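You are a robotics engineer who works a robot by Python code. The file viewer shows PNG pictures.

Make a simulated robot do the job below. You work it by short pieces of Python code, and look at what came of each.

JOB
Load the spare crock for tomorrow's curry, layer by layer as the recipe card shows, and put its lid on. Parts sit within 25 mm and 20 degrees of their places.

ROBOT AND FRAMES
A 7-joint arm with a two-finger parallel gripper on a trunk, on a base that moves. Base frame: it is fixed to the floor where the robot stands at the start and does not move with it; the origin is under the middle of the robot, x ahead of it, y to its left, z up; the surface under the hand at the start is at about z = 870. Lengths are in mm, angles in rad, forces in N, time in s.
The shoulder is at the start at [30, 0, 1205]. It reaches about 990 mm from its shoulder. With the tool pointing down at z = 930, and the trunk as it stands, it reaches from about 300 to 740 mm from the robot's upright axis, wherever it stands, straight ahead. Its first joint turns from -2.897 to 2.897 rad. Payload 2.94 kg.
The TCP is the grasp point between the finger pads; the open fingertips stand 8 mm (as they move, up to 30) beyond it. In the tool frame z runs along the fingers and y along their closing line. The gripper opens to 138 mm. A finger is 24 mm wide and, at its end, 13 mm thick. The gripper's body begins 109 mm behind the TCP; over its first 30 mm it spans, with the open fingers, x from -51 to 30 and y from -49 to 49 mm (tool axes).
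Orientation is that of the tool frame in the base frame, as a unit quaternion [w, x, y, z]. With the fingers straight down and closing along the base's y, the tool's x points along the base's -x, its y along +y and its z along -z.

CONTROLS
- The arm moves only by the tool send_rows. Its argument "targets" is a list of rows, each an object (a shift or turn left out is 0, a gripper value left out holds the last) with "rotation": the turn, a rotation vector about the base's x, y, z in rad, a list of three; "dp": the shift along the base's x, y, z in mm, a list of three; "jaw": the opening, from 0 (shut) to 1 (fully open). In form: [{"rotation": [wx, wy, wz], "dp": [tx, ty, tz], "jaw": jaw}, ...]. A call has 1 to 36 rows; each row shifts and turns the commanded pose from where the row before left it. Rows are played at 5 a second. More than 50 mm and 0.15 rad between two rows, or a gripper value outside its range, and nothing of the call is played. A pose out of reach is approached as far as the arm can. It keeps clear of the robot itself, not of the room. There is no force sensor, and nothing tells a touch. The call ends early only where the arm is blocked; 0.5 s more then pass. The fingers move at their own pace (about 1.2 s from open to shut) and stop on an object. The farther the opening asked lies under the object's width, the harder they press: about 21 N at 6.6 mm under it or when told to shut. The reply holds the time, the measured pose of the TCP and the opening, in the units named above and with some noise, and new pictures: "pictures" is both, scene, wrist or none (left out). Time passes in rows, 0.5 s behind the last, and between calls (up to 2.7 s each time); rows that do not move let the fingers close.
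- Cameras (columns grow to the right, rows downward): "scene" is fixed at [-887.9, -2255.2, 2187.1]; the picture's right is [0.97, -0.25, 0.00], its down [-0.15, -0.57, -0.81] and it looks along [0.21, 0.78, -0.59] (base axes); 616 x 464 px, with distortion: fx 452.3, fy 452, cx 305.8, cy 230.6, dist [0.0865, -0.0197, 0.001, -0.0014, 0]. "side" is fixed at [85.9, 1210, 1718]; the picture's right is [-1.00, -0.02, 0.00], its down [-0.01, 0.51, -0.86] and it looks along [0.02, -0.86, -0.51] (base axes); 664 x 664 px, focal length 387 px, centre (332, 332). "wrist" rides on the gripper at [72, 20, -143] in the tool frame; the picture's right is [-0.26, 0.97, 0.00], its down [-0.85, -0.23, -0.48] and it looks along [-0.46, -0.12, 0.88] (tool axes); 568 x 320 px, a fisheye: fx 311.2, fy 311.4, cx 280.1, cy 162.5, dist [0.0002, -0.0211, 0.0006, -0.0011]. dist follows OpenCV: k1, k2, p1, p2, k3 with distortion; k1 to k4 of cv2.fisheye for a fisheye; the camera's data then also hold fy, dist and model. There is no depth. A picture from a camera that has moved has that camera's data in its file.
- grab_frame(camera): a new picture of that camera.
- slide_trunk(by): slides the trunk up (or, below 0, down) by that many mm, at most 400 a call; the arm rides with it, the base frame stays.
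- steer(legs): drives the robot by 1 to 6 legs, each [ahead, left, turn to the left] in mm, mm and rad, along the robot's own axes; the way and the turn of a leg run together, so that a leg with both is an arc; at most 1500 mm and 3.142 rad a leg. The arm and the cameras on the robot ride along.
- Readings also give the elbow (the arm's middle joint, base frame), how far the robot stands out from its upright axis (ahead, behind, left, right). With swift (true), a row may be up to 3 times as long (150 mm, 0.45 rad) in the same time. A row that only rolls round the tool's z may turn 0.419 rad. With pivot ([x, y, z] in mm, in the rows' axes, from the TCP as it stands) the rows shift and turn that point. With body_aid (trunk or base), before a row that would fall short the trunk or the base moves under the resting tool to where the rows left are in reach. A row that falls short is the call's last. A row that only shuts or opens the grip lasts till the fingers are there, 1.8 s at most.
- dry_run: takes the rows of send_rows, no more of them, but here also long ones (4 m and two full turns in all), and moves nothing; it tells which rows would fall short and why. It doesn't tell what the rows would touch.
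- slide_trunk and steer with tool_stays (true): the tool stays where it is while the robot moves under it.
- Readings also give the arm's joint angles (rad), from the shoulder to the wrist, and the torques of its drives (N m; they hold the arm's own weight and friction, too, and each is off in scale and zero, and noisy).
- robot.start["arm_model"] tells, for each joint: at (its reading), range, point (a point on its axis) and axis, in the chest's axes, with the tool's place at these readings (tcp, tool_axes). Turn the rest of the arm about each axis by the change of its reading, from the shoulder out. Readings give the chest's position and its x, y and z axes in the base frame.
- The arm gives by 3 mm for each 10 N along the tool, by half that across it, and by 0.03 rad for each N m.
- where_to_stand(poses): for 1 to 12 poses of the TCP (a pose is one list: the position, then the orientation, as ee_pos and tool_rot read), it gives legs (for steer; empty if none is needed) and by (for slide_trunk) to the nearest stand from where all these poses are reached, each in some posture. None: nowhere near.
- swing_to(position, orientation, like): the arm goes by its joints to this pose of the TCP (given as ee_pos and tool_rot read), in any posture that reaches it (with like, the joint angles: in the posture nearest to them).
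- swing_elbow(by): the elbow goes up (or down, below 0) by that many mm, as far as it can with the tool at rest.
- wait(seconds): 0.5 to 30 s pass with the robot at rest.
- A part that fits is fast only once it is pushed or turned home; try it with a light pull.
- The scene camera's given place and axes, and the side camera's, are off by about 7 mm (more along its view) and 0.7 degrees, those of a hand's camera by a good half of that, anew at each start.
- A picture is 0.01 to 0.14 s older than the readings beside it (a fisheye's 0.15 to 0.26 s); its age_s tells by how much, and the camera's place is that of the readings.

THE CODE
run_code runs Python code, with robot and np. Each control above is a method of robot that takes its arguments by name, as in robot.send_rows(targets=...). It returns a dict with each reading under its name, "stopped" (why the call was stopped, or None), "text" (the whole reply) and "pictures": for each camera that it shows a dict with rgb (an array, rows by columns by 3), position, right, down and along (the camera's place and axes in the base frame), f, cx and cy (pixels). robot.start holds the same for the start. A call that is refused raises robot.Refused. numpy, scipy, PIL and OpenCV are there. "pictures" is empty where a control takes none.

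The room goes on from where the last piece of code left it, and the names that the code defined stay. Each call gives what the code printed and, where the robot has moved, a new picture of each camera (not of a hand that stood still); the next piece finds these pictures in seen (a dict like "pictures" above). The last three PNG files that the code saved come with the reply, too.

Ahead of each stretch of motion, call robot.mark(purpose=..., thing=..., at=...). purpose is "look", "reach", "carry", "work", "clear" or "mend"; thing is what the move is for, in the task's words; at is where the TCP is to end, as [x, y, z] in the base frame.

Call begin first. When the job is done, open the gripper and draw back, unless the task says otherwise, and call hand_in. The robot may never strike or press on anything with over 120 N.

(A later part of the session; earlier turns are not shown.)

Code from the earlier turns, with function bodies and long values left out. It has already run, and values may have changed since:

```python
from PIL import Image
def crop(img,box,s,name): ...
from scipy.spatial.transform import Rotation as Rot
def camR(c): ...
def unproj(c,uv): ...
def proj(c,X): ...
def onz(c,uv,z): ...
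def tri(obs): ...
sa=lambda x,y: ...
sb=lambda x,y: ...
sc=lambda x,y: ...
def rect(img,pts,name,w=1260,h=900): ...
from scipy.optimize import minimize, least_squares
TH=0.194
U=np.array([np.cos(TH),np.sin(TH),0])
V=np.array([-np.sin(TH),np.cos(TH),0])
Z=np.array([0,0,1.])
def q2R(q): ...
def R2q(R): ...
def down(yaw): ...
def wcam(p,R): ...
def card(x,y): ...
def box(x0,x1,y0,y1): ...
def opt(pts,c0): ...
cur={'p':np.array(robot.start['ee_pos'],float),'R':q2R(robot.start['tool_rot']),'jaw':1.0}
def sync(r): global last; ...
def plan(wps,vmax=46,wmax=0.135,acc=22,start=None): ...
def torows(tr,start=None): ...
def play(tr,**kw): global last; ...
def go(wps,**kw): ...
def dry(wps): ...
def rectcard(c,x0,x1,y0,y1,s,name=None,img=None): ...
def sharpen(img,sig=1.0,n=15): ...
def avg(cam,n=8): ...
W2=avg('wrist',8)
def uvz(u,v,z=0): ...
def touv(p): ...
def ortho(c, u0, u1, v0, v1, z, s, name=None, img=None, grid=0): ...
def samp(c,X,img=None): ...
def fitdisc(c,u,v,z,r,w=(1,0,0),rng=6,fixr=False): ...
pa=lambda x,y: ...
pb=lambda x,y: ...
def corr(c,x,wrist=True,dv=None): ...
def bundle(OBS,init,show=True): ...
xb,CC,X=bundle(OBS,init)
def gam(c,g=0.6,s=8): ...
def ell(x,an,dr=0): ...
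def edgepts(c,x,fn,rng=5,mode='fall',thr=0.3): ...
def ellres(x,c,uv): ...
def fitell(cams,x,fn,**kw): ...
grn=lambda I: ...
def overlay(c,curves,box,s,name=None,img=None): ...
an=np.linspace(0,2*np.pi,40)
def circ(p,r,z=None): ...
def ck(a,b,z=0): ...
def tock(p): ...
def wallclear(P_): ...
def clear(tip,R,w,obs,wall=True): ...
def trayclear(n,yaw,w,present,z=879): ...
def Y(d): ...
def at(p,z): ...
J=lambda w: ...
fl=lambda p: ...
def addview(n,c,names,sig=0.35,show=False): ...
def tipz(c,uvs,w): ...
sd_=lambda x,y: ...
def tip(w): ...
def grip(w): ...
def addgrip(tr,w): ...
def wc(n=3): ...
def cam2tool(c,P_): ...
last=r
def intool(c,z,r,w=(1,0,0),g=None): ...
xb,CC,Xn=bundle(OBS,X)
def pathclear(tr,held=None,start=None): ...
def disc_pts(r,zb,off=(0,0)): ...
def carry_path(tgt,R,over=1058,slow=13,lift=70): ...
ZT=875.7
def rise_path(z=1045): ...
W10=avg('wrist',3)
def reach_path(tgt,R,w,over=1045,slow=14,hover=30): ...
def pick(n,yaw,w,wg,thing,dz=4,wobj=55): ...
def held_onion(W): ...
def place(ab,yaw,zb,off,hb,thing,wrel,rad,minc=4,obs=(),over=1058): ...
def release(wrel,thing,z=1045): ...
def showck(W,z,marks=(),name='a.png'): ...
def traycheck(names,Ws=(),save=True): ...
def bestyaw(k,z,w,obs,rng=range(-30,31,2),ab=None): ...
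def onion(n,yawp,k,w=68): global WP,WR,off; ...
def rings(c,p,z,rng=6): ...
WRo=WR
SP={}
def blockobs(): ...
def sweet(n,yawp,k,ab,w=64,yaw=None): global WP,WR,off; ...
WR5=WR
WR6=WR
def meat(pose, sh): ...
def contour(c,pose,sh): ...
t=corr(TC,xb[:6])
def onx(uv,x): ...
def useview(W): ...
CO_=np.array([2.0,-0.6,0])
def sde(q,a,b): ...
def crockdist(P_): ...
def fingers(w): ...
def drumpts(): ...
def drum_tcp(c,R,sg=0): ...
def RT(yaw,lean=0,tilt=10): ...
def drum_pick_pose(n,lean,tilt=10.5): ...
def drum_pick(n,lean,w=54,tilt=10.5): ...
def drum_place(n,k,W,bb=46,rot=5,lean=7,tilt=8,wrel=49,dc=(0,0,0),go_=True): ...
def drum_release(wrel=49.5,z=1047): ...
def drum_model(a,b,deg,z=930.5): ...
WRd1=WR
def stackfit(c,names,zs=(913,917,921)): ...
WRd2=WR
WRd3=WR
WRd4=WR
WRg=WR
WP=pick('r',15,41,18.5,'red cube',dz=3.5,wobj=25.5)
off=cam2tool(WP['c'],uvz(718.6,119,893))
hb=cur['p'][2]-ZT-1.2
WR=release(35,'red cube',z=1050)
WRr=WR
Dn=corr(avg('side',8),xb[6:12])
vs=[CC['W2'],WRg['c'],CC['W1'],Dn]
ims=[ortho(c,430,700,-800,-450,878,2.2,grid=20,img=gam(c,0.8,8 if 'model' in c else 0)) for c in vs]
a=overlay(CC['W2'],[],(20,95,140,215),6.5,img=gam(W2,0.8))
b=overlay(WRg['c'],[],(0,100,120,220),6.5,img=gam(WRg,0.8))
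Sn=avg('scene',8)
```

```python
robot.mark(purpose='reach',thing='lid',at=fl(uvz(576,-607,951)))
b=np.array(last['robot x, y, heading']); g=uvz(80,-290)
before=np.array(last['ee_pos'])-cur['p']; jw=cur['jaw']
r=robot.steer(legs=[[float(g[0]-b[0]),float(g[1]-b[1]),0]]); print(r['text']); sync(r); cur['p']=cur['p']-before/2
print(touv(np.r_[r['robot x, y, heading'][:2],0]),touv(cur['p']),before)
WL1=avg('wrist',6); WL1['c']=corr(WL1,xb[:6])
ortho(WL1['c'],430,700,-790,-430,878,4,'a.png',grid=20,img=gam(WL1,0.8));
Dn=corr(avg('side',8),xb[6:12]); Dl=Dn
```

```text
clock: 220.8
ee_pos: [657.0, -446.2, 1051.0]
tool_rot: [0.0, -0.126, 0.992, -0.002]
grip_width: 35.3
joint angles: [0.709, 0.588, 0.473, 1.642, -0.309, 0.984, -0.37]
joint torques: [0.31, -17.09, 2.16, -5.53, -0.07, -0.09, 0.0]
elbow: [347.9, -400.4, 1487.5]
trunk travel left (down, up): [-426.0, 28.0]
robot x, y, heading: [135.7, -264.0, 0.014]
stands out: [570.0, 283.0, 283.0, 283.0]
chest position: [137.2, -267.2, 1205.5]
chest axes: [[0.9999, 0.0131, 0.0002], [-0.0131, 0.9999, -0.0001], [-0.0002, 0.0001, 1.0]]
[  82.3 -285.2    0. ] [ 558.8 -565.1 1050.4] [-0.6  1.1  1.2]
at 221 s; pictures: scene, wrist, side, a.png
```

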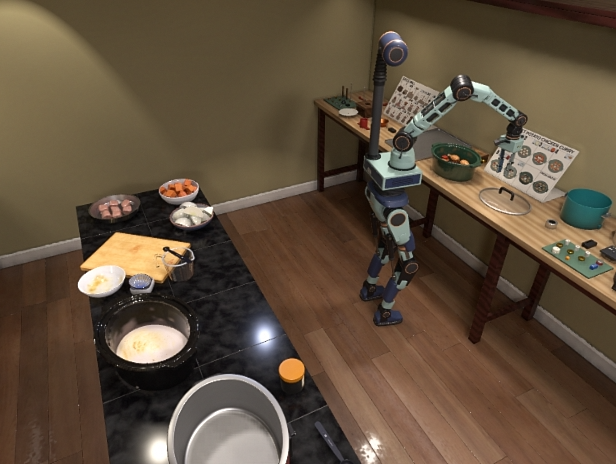

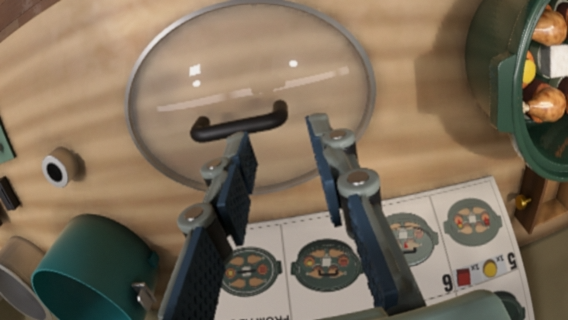

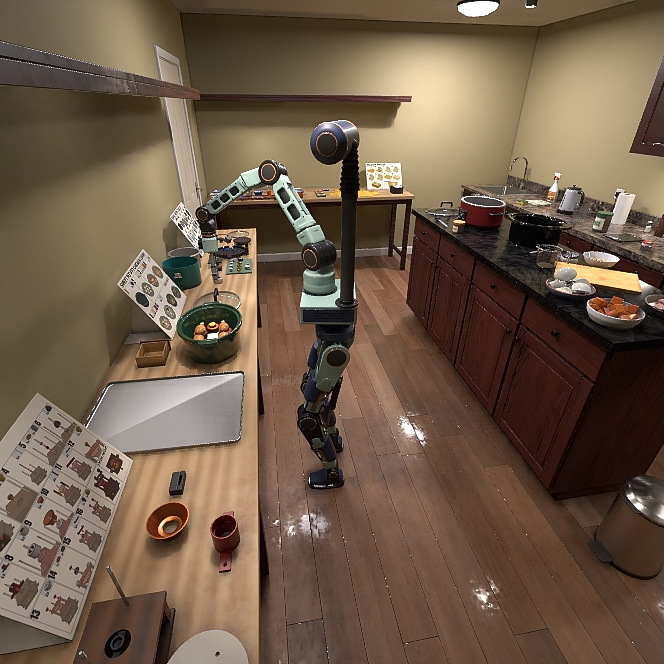

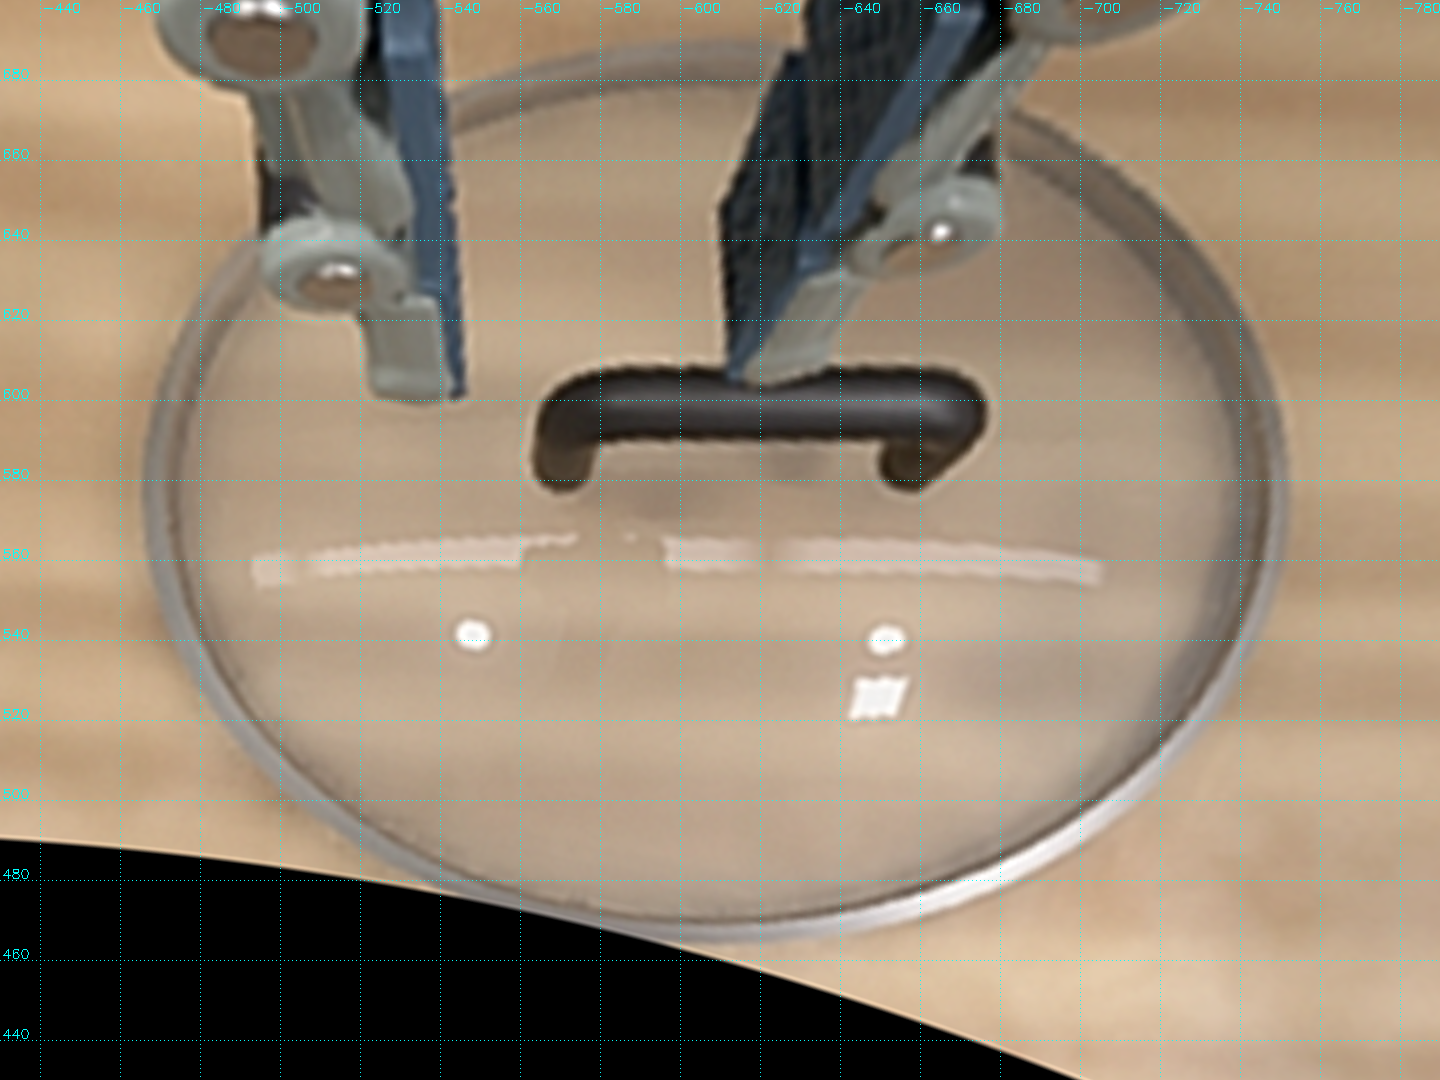

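```python
tgt=uvz(577,-608.5,952); R=down(TH+np.pi/2)
tr=plan([dict(p=tgt+Z*48,R=R,r=25),dict(p=tgt+Z*22),dict(p=tgt,v=14)])
print(robot.dry_run(targets=torows(tr))['text'])
robot.mark(purpose='reach',thing='lid',at=fl(tgt))
r=play(addgrip(tr,0)); print(r['joint torques'],touv(r['ee_pos']))
WL2=avg('wrist',6); WL2['c']=corr(WL2,xb[:6]); tq0=np.array(r['joint torques'])
ortho(WL2['c'],430,720,-790,-430,878,4,'a.png',grid=20,img=gam(WL2,0.8));
```

```text
every row is in reach
t 224.8 rows 16 pos [681.7, -486.2, 953.3] err [-1.8 -0.4  1.3] rot [-0.0, 0.003, -0.001] w 14.8 stop None
[0.67, -19.24, 4.63, -4.62, -0.03, 0.23, -0.04] [ 575.2 -608.5  953.3]
at 225 s; pictures: scene, wrist, side, a.png
```

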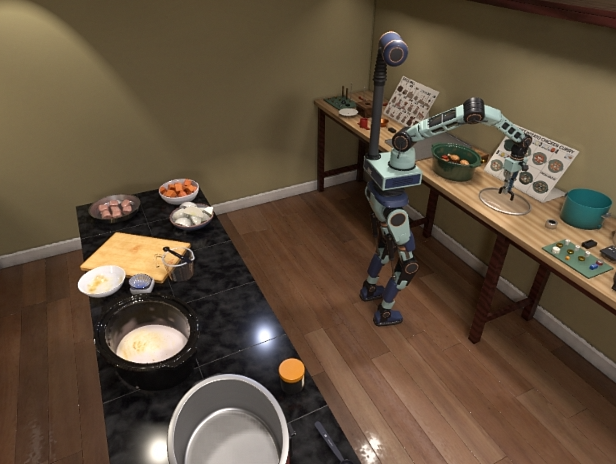

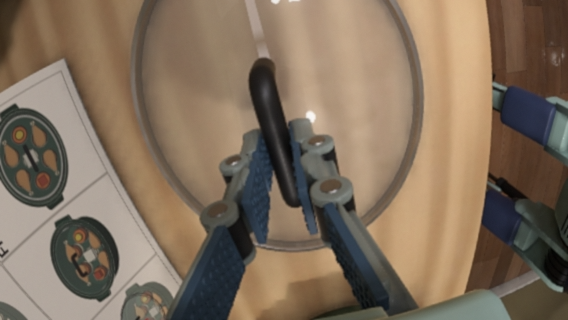

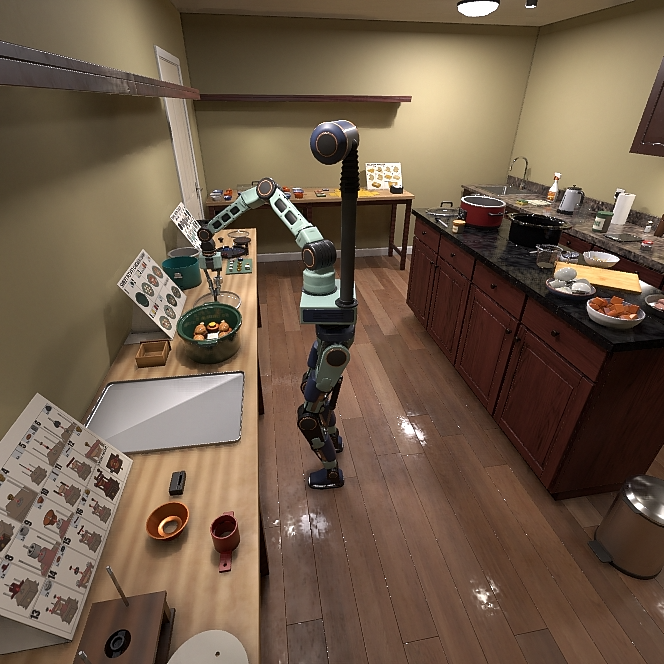

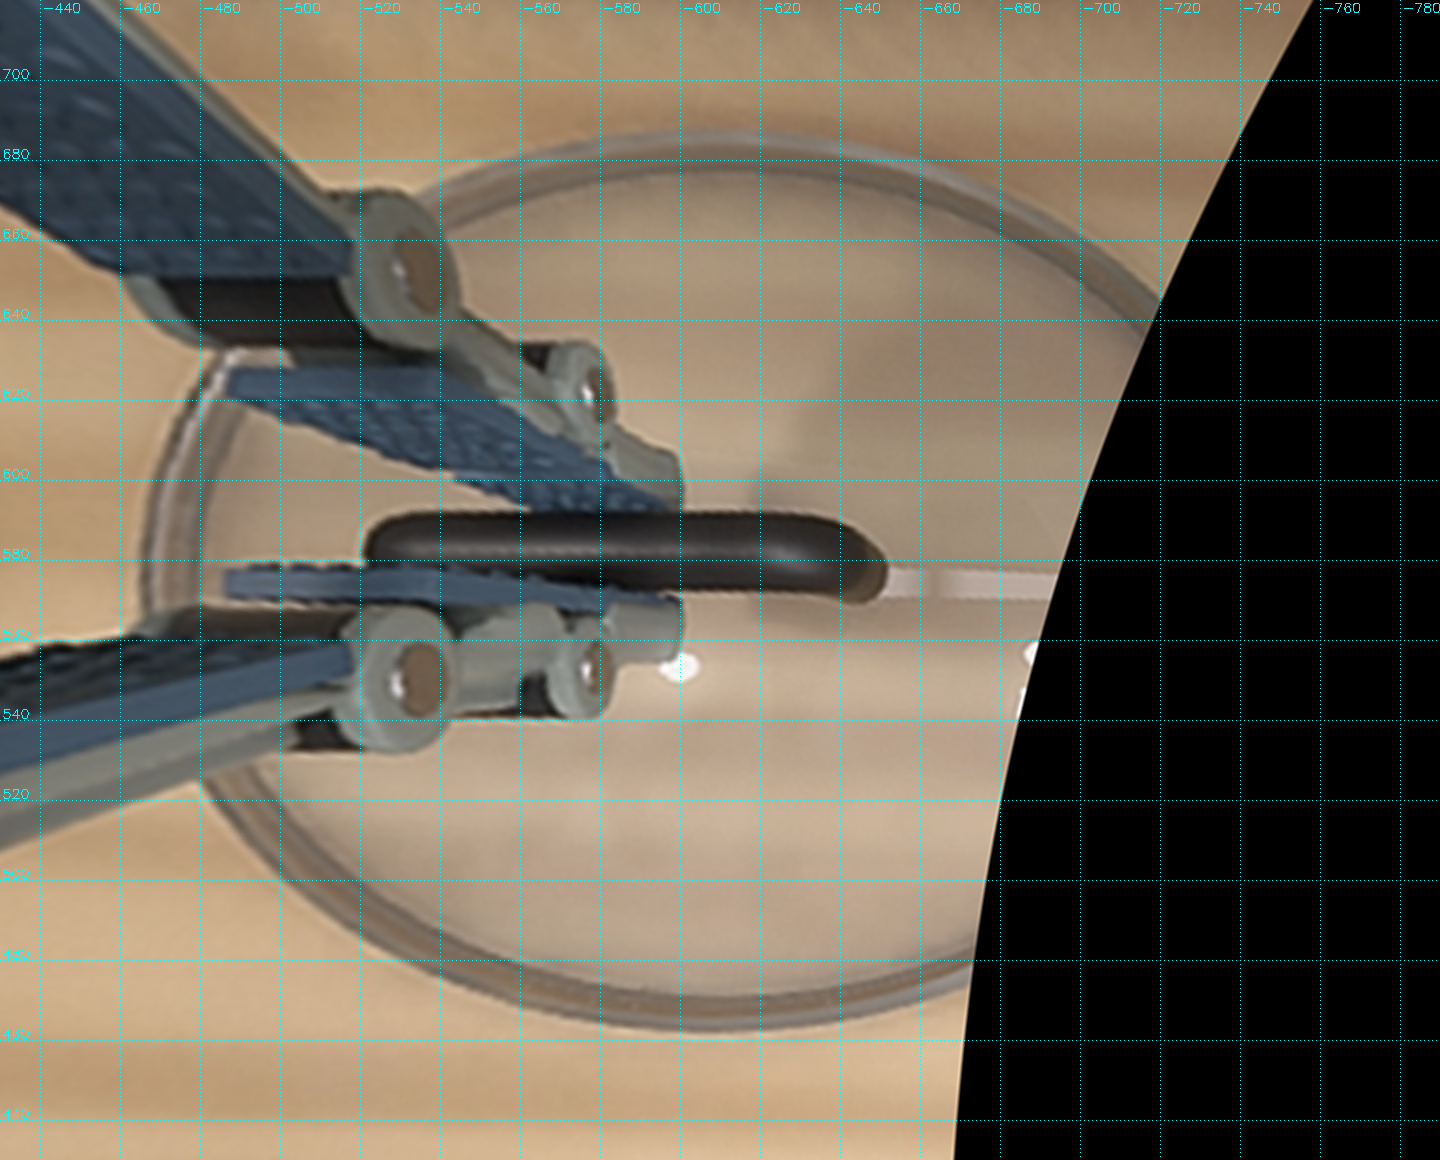

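```python
def fitfixed(c,x0,fn,**kw):
    x=np.array(x0,float)
    for it in range(3):
        uv=edgepts(c,x,fn,**kw)
        f=least_squares(lambda y:ellres([y[0],y[1],y[2],x[3],x[4],y[3]],c,uv),[x[0],x[1],x[2],x[5]],loss='cauchy',f_scale=0.6); x[[0,1,2,5]]=f.x
    return x,len(uv),(np.abs(f.fun)<0.8).sum()
rimx=[559.8,-216,989,155.5,123,0.044]; inx=[559.8,-216,980,134.8,105.7,0.044]
out=[]
for n,c in dict(W1=CC['W1'],W2=CC['W2'],W10=corr(W10,xb[:6]),WRo=WRo['c'],WR5=WR5['c'],WR6=WR6['c'],WRd1=WRd1['c'],WRd2=WRd2['c'],WRd3=WRd3['c'],WRd4=WRd4['c'],WRg=WRg['c'],WRr=WRr['c']).items():
    a,n1,i1=fitfixed(c,rimx,grn,rng=6); b,n2,i2=fitfixed(c,inx,lambda I:-np.log(I.sum(-1)+10),rng=4)
    print(n,a[:3],round(np.degrees(a[5]),1),i1,n1,'|',b[:3],round(np.degrees(b[5]),1),i2,n2); out.append(np.r_[a[[0,1,2,5]],b[[0,1,2,5]]])
print(np.round(np.median(out,0),3).tolist())
Image.fromarray(np.vstack([ortho(c,420,700,-400,-30,z,2.8,grid=20,img=gam(c,0.6)) for c,z in ((WR6['c'],986),(WRr['c'],986))])).save('a.png')
```

```text
W1 [ 562.5 -216.2  982.6] 4.3 70 143 | [ 559.2 -215.3  979.8] 3.5 132 136
W2 [ 560.1 -216.1  988.6] 2.8 105 143 | [ 559.  -215.9  980.3] 2.8 173 180
W10 [ 557.2 -217.2  992.3] 3.5 71 94 | [ 557.5 -217.3  987.7] 2.6 127 137
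WRo [ 559.7 -216.3  989. ] 3.0 103 125 | [ 558.4 -215.8  980.4] 2.9 101 123
WR5 [ 561.  -215.3  985.3] 2.0 64 86 | [ 559.3 -218.1  980.9] 2.6 88 92
WR6 [ 560.2 -217.3  990.6] 3.0 104 122 | [ 559.1 -216.9  981.9] 3.4 85 122
WRd1 [ 419.4 -388.  1175.2] -27.7 41 41 | [ 557.6 -217.5  982.7] 2.5 89 108
WRd2 [ 559.2 -214.7  989.9] 2.6 65 78 | [ 559.1 -216.7  981.3] 2.3 93 115
WRd3 [ 558.1 -217.4  986.8] 4.2 55 98 | [ 557.1 -218.7  980.9] 2.6 84 106
WRd4 [ 560.  -216.7  987.8] 3.3 53 104 | [ 560.1 -218.7  982.2] 2.6 93 118
WRg [ 559.1 -217.7  989.6] 2.1 63 85 | [ 558.6 -218.7  980.9] 2.7 89 107
WRr [ 559.7 -217.1  988.3] 3.4 70 107 | [ 558.5 -216.5  980. ] 2.7 110 122
[559.678, -216.882, 988.781, 0.052, 558.793, -217.123, 980.94, 0.047]
at 225 s; pictures: a.png
```

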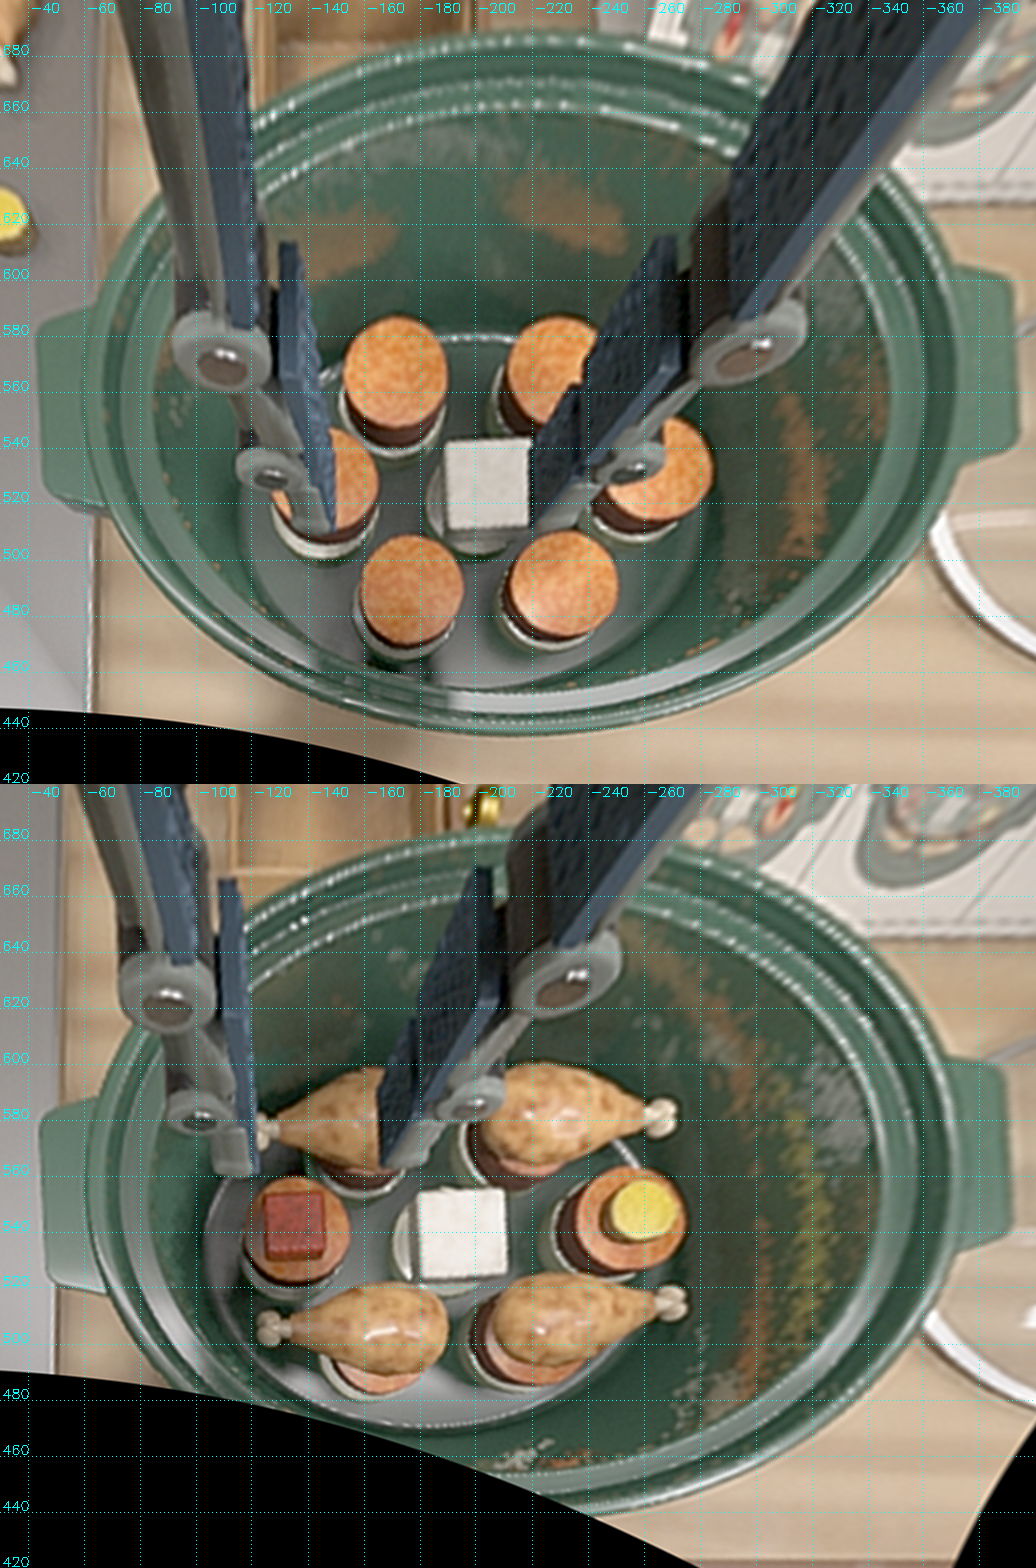

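```python
p=cur['p'].copy(); R=down(TH+np.pi/2+0.047); tgt=uvz(559.8,-217.3,1081)
tr=plan([dict(p=p+Z*14,v=10,r=0),dict(p=at(p,1104),r=38),dict(p=at(tgt+(p-tgt)*0.12,1102),R=R,r=25),dict(p=tgt,v=16)],vmax=40,acc=14)
lidpts=np.c_[143.5*np.cos(an),113*np.sin(an),np.full(40,84.)]
m=[]
for q,S_,j in tr:
    P_=q+S_.apply(lidpts); k=sde(tock(P_)-CO_,176.,125.); m.append(np.hypot(np.maximum(k,0),np.maximum(P_[:,2]-990,0)).min())
print(np.array(m)); print(robot.dry_run(targets=torows(tr))['text'])
robot.mark(purpose='carry',thing='lid',at=fl(at(tgt,1060)))
tr=tr+[tr[-1]]
r=play(tr); print(r['joint torques'],touv(r['ee_pos']))
WL3=avg('wrist',6); WL3['c']=corr(WL3,xb[:6])
ortho(WL3['c'],420,700,-380,-30,995,4.2,'a.png',grid=20,img=gam(WL3,0.7));
Dn=corr(avg('side',8),xb[6:12]); overlay(Dn,[],(165,270,255,370),11,'b.png',img=gam(Dn,0.7,0));
Image.fromarray(np.vstack([overlay(t,[],(60,0,500,300),2.6,img=gam(w,0.7)) for w in (WL2,WL3)])).save('c.png')
```

```text
[73.4 73.4 73.4 73.4 73.3 65.6 42.5 29.5 29.3 29.1 28.8 28.6 28.4 28.2
 26.5 22.7 17.2 10.9  7. ]
every row is in reach
t 229.0 rows 20 pos [590.9, -103.8, 1079.6] err [-0.3  1.5 -1.4] rot [0.003, 0.008, -0.003] w 14.4 stop None
[1.34, -14.6, 4.73, -7.4, 0.08, -0.02, -0.08] [ 559.8 -215.8 1079.6]
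at 229 s; pictures: scene, wrist, side, a.png, b.png, c.png
```

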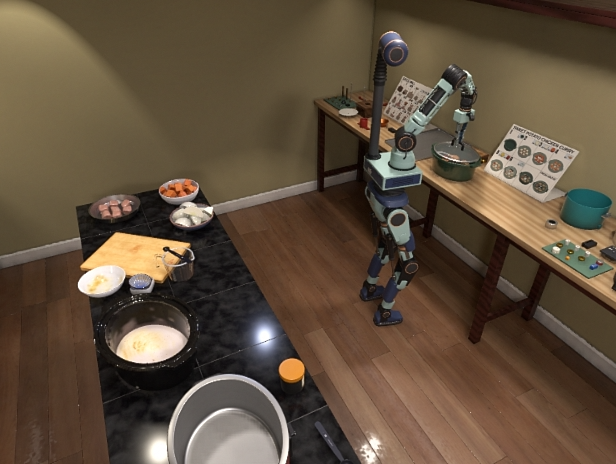

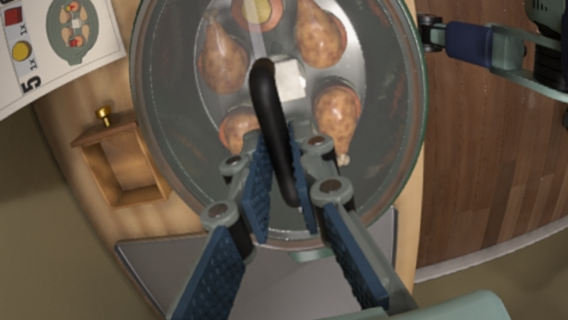

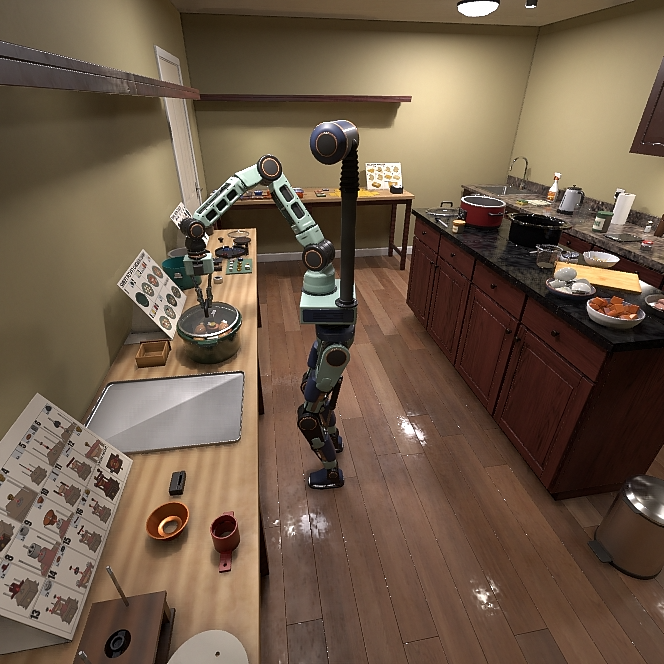

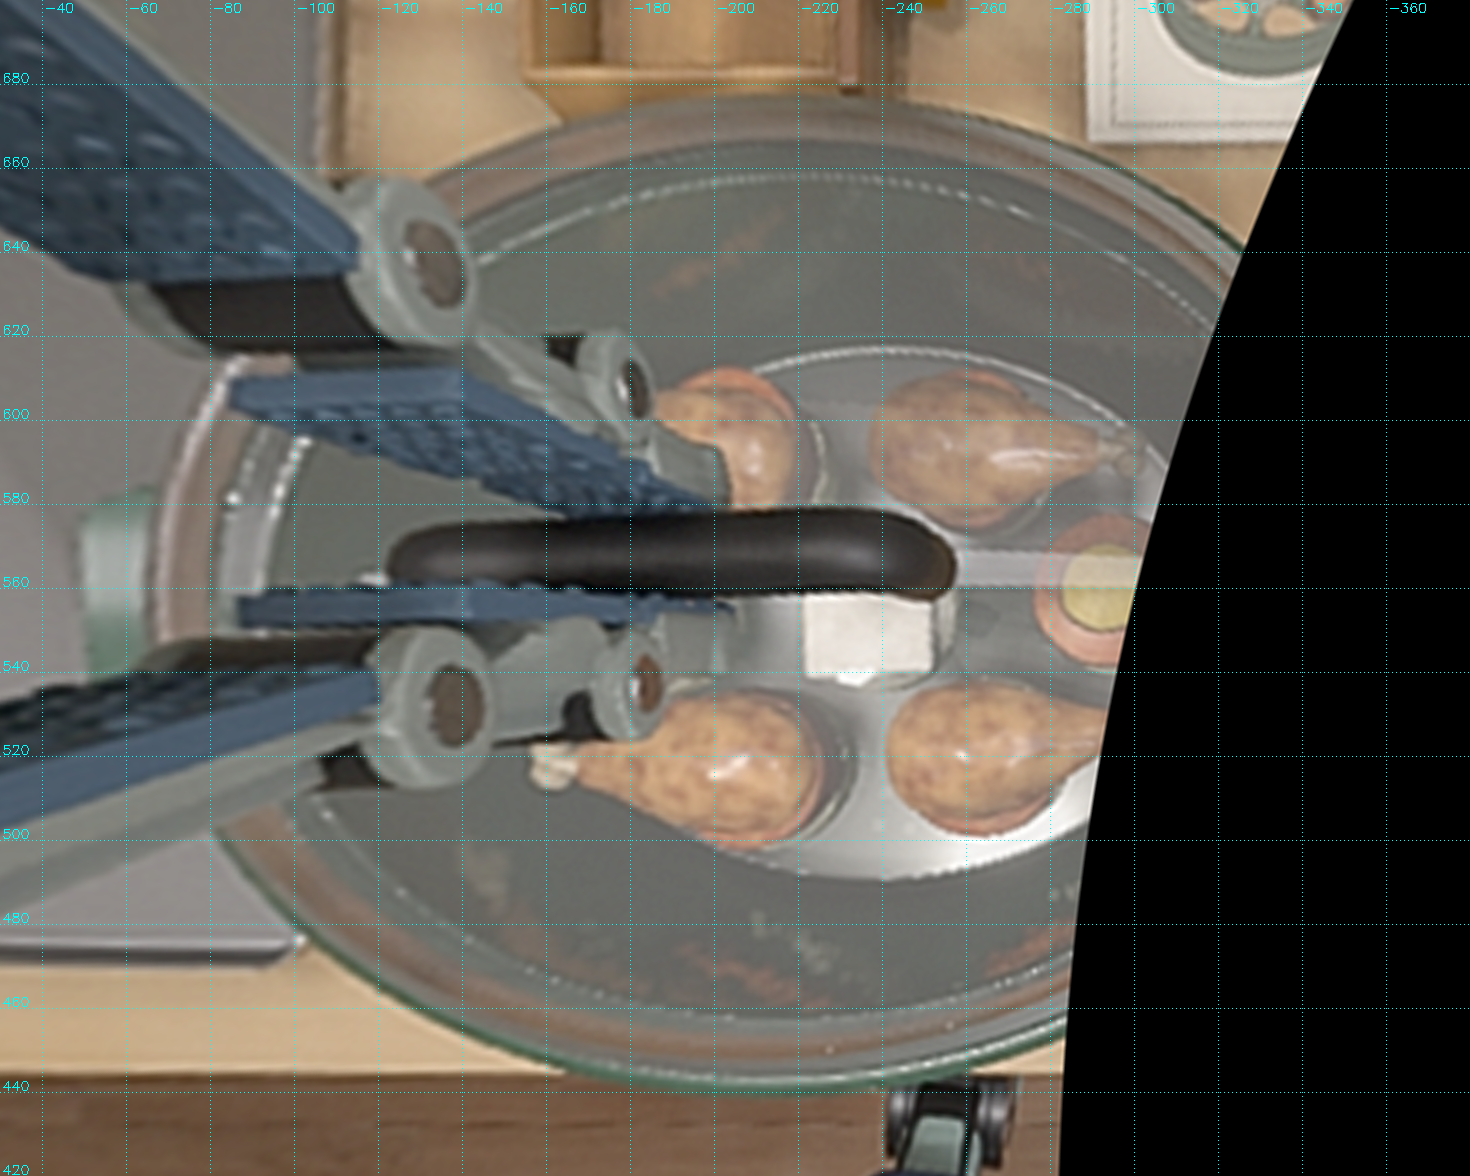

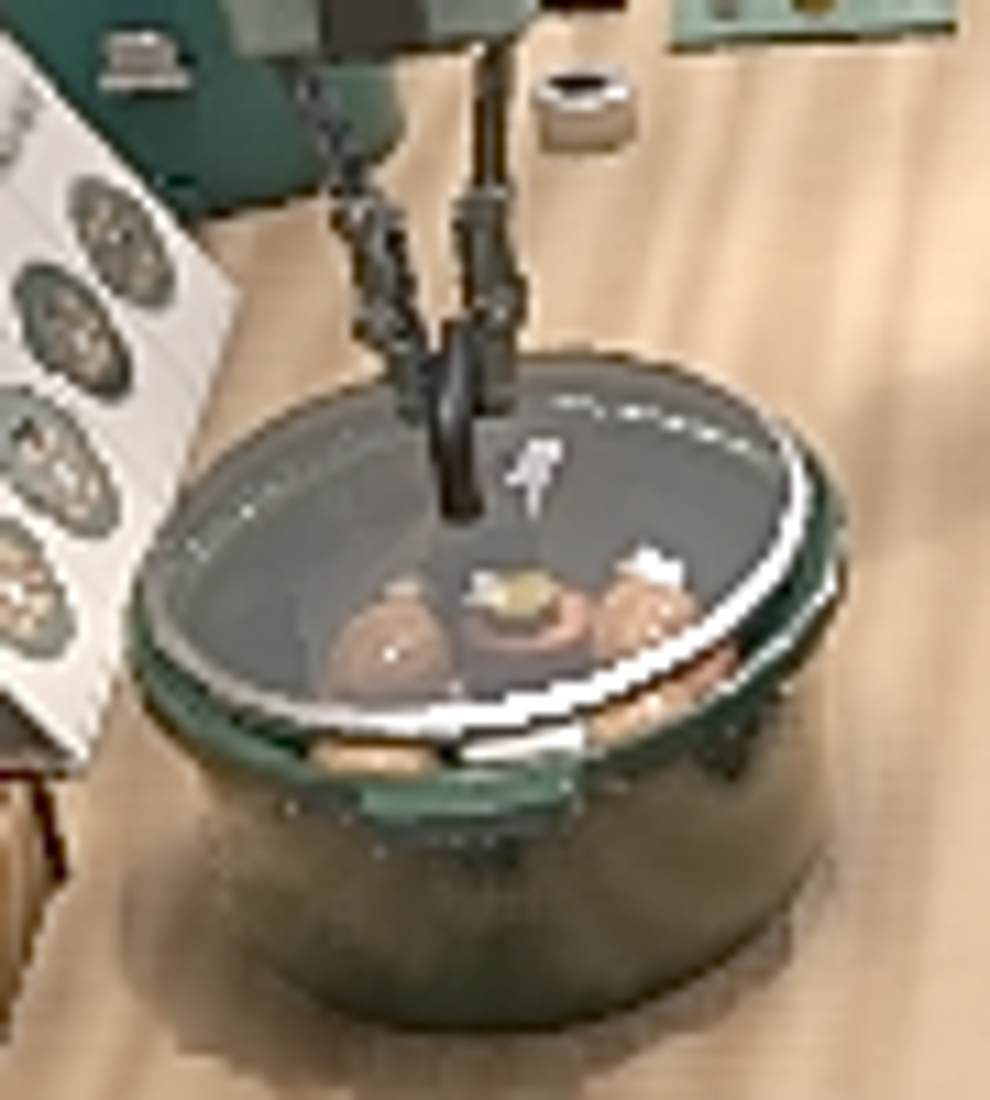

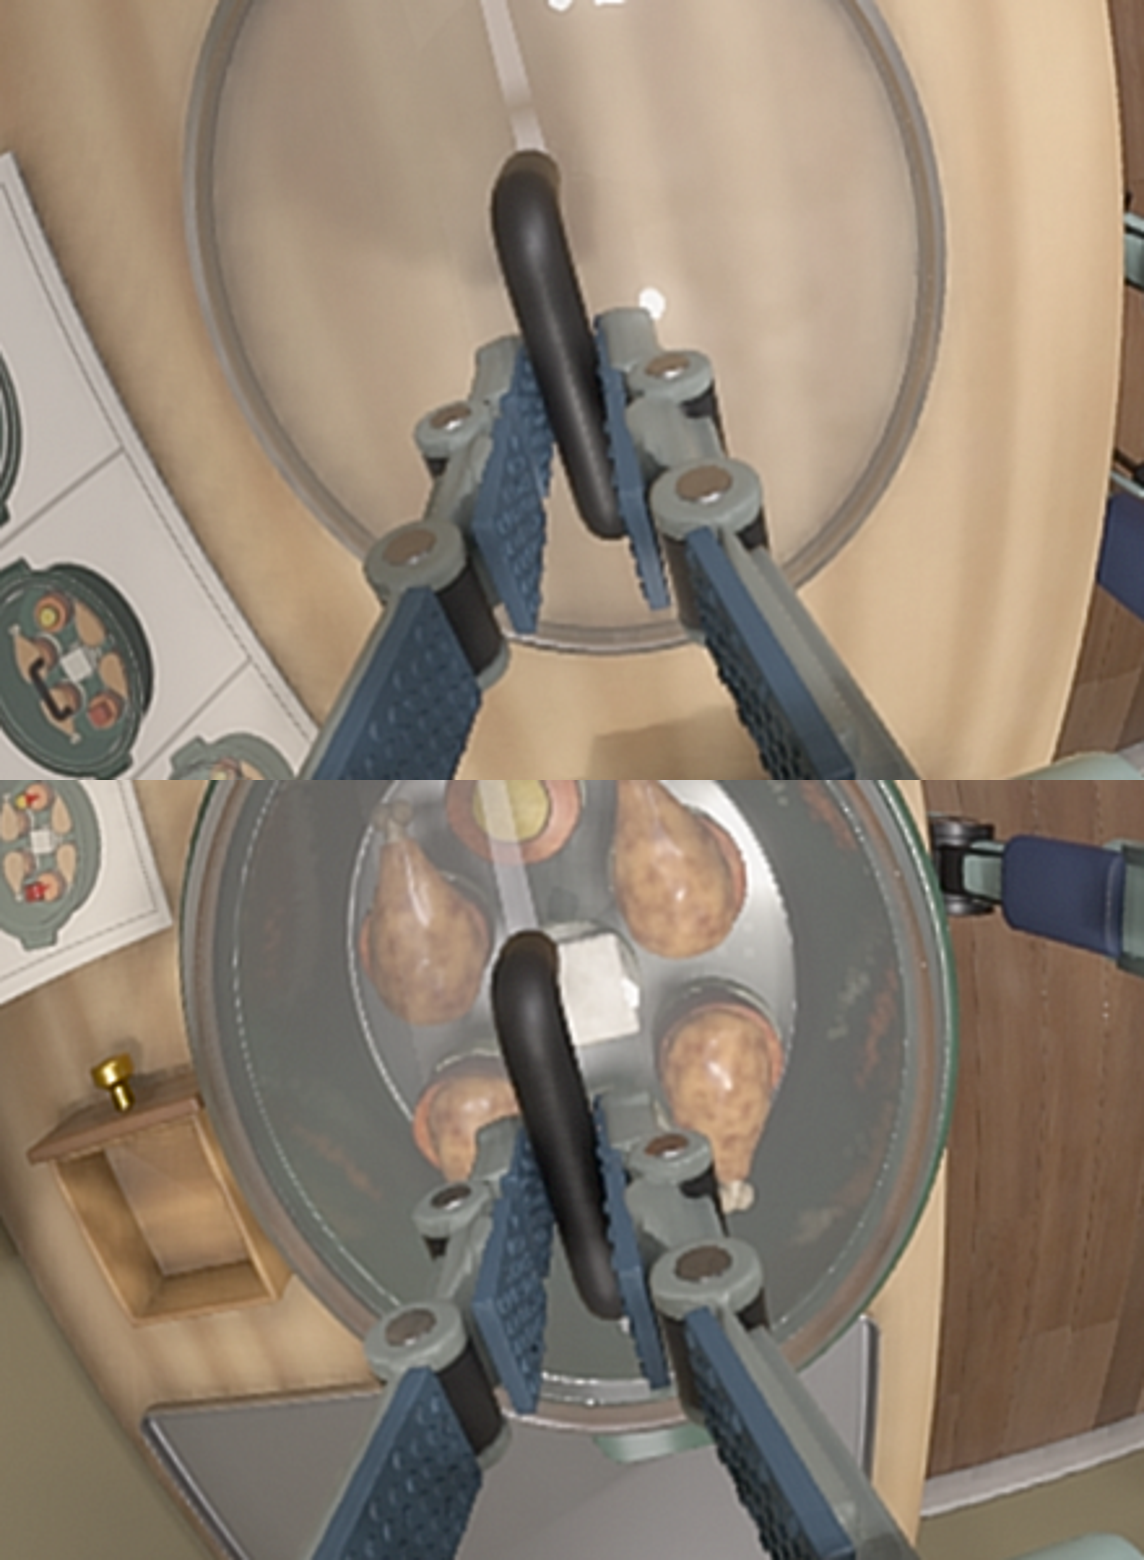

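```python
c2,c3=WL2['c'],WL3['c']
def xfer(P_): return (np.array(P_)-c2['position'])@camR(c2).T@camR(c3)+c3['position']
lum=lambda I:-(I[...,0]-I[...,2])/(I.sum(-1)+30)*100
l2,n,i=fitfixed(c2,[575,-608,879,143,112.7,0],lum,rng=4); print('lid on table',l2[:3],np.degrees(l2[5]),n,i)
L3=xfer(ell(l2,np.array([0,np.pi/2,np.pi,1.5*np.pi]))); print('lid now',touv(L3),touv(L3.mean(0)))
gr2=lambda I:-(I[...,0]-I[...,2])/(I.sum(-1)+30)*100
a,n,i=fitfixed(c3,[559,-217,988.8,155.5,123,0.047],grn,rng=4); print('rim',a[:3],np.degrees(a[5]),n,i)
b,n,i=fitfixed(c3,[559,-217,980.5,135.5,106.3,0.047],lambda I:I.sum(-1),mode='ridge',rng=4); print('ledge highlight',b[:3],np.degrees(b[5]),n,i)
q=touv(ck(-80.5,1.5)); print('disc now',np.array(fitdisc(c3,q[0],q[1],927,14,w=(0,1,-1),rng=4)),'before',np.array(fitdisc(WRg['c'],q[0],q[1],927,14,w=(0,1,-1),rng=4)),np.array(fitdisc(WRr['c'],q[0],q[1],927,14,w=(0,1,-1),rng=4)))
A=np.linspace(0,6.28,150)
overlay(c3,[(ell([559,-217,988.8,155.5,123,0.047],A),(255,0,0)),(ell([559,-217,980.5,134.8,105.7,0.047],A),(0,255,0)),(xfer(ell(l2,A)),(0,0,255))],(115,0,440,275),4.6,'a.png',img=gam(WL3,0.7));
```

```text
lid on table [ 574.9 -608.9  877.7] 0.39374105592837105 92 77
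lid now [[ 552.8  -73.3 1002.7]
 [ 672.9 -210.2 1002.2]
 [ 567.9 -358.9 1002.1]
 [ 447.8 -222.1 1002.6]] [ 560.4 -216.1 1002.4]
rim [ 558.6 -213.4  988.2] 2.0339457925830873 59 49
ledge highlight [ 558.1 -215.1  981.9] 2.33978167900584 90 86
disc now [ 565.1 -293.7   13.2   48. ] before [ 565.6 -299.2   13.8   58. ] [ 566.2 -299.7   13.7   54. ]
at 229 s; pictures: a.png
```

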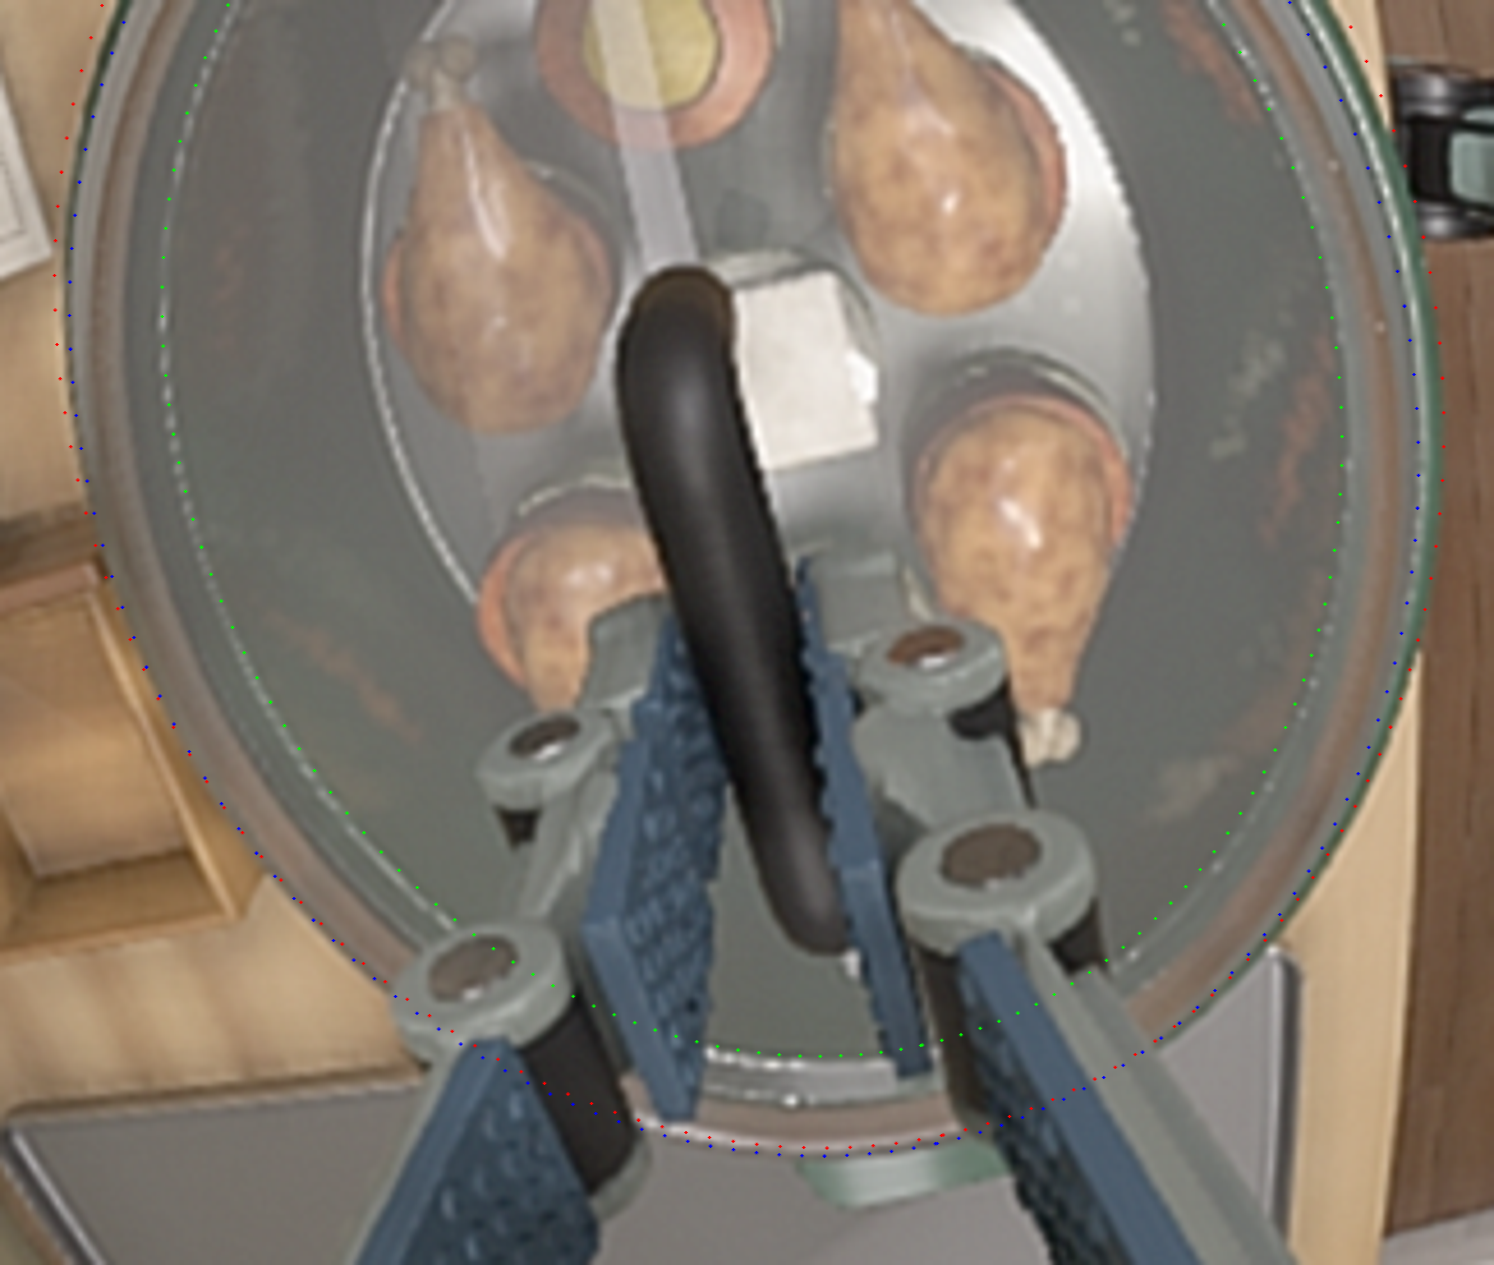

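```python
p=cur['p'].copy(); R=Rot.from_rotvec([0,0,-0.007])*cur['R']; q=p-2*U+1.8*V
tgt=at(q,1061)
robot.mark(purpose='carry',thing='lid',at=fl(tgt))
tr=plan([dict(p=q-Z*5,R=R,v=5,r=2),dict(p=tgt,v=5)]); tr+=[tr[-1]]
r=play(tr); print(r['joint torques'],touv(r['ee_pos']))
WL4=avg('wrist',6); WL4['c']=c4=corr(WL4,xb[:6]); c3=c4
L4=xfer(ell(l2,np.array([0,np.pi/2,np.pi,1.5*np.pi]))); print('lid now',touv(L4),touv(L4.mean(0)))
a,n,i=fitfixed(c4,[559,-215,988.8,155.5,123,0.047],grn,rng=4); print('rim',a[:3],np.degrees(a[5]),n,i)
overlay(c4,[(xfer(ell(l2,A)),(0,0,255))],(100,0,460,290),4.2,'a.png',img=gam(WL4,0.7));
Dn=corr(avg('side',8),xb[6:12]); overlay(Dn,[],(165,280,255,370),12,'b.png',img=gam(Dn,0.7,0));
```

```text
t 230.3 rows 6 pos [588.6, -104.3, 1066.1] err [-0.3 -0.4  5.1] rot [0.006, 0.001, 0.004] w 14.4 stop None
[0.79, -11.56, 3.58, -4.77, 0.06, -0.76, -0.11] [ 557.5 -215.8 1066.1]
lid now [[ 549.7  -73.9  989.6]
 [ 669.8 -210.7  989.5]
 [ 564.8 -359.5  988.8]
 [ 444.7 -222.6  988.8]] [ 557.2 -216.7  989.2]
rim [ 558.6 -216.1  989.4] 1.980260449044286 73 68
at 230 s; pictures: scene, wrist, side, a.png, b.png
```

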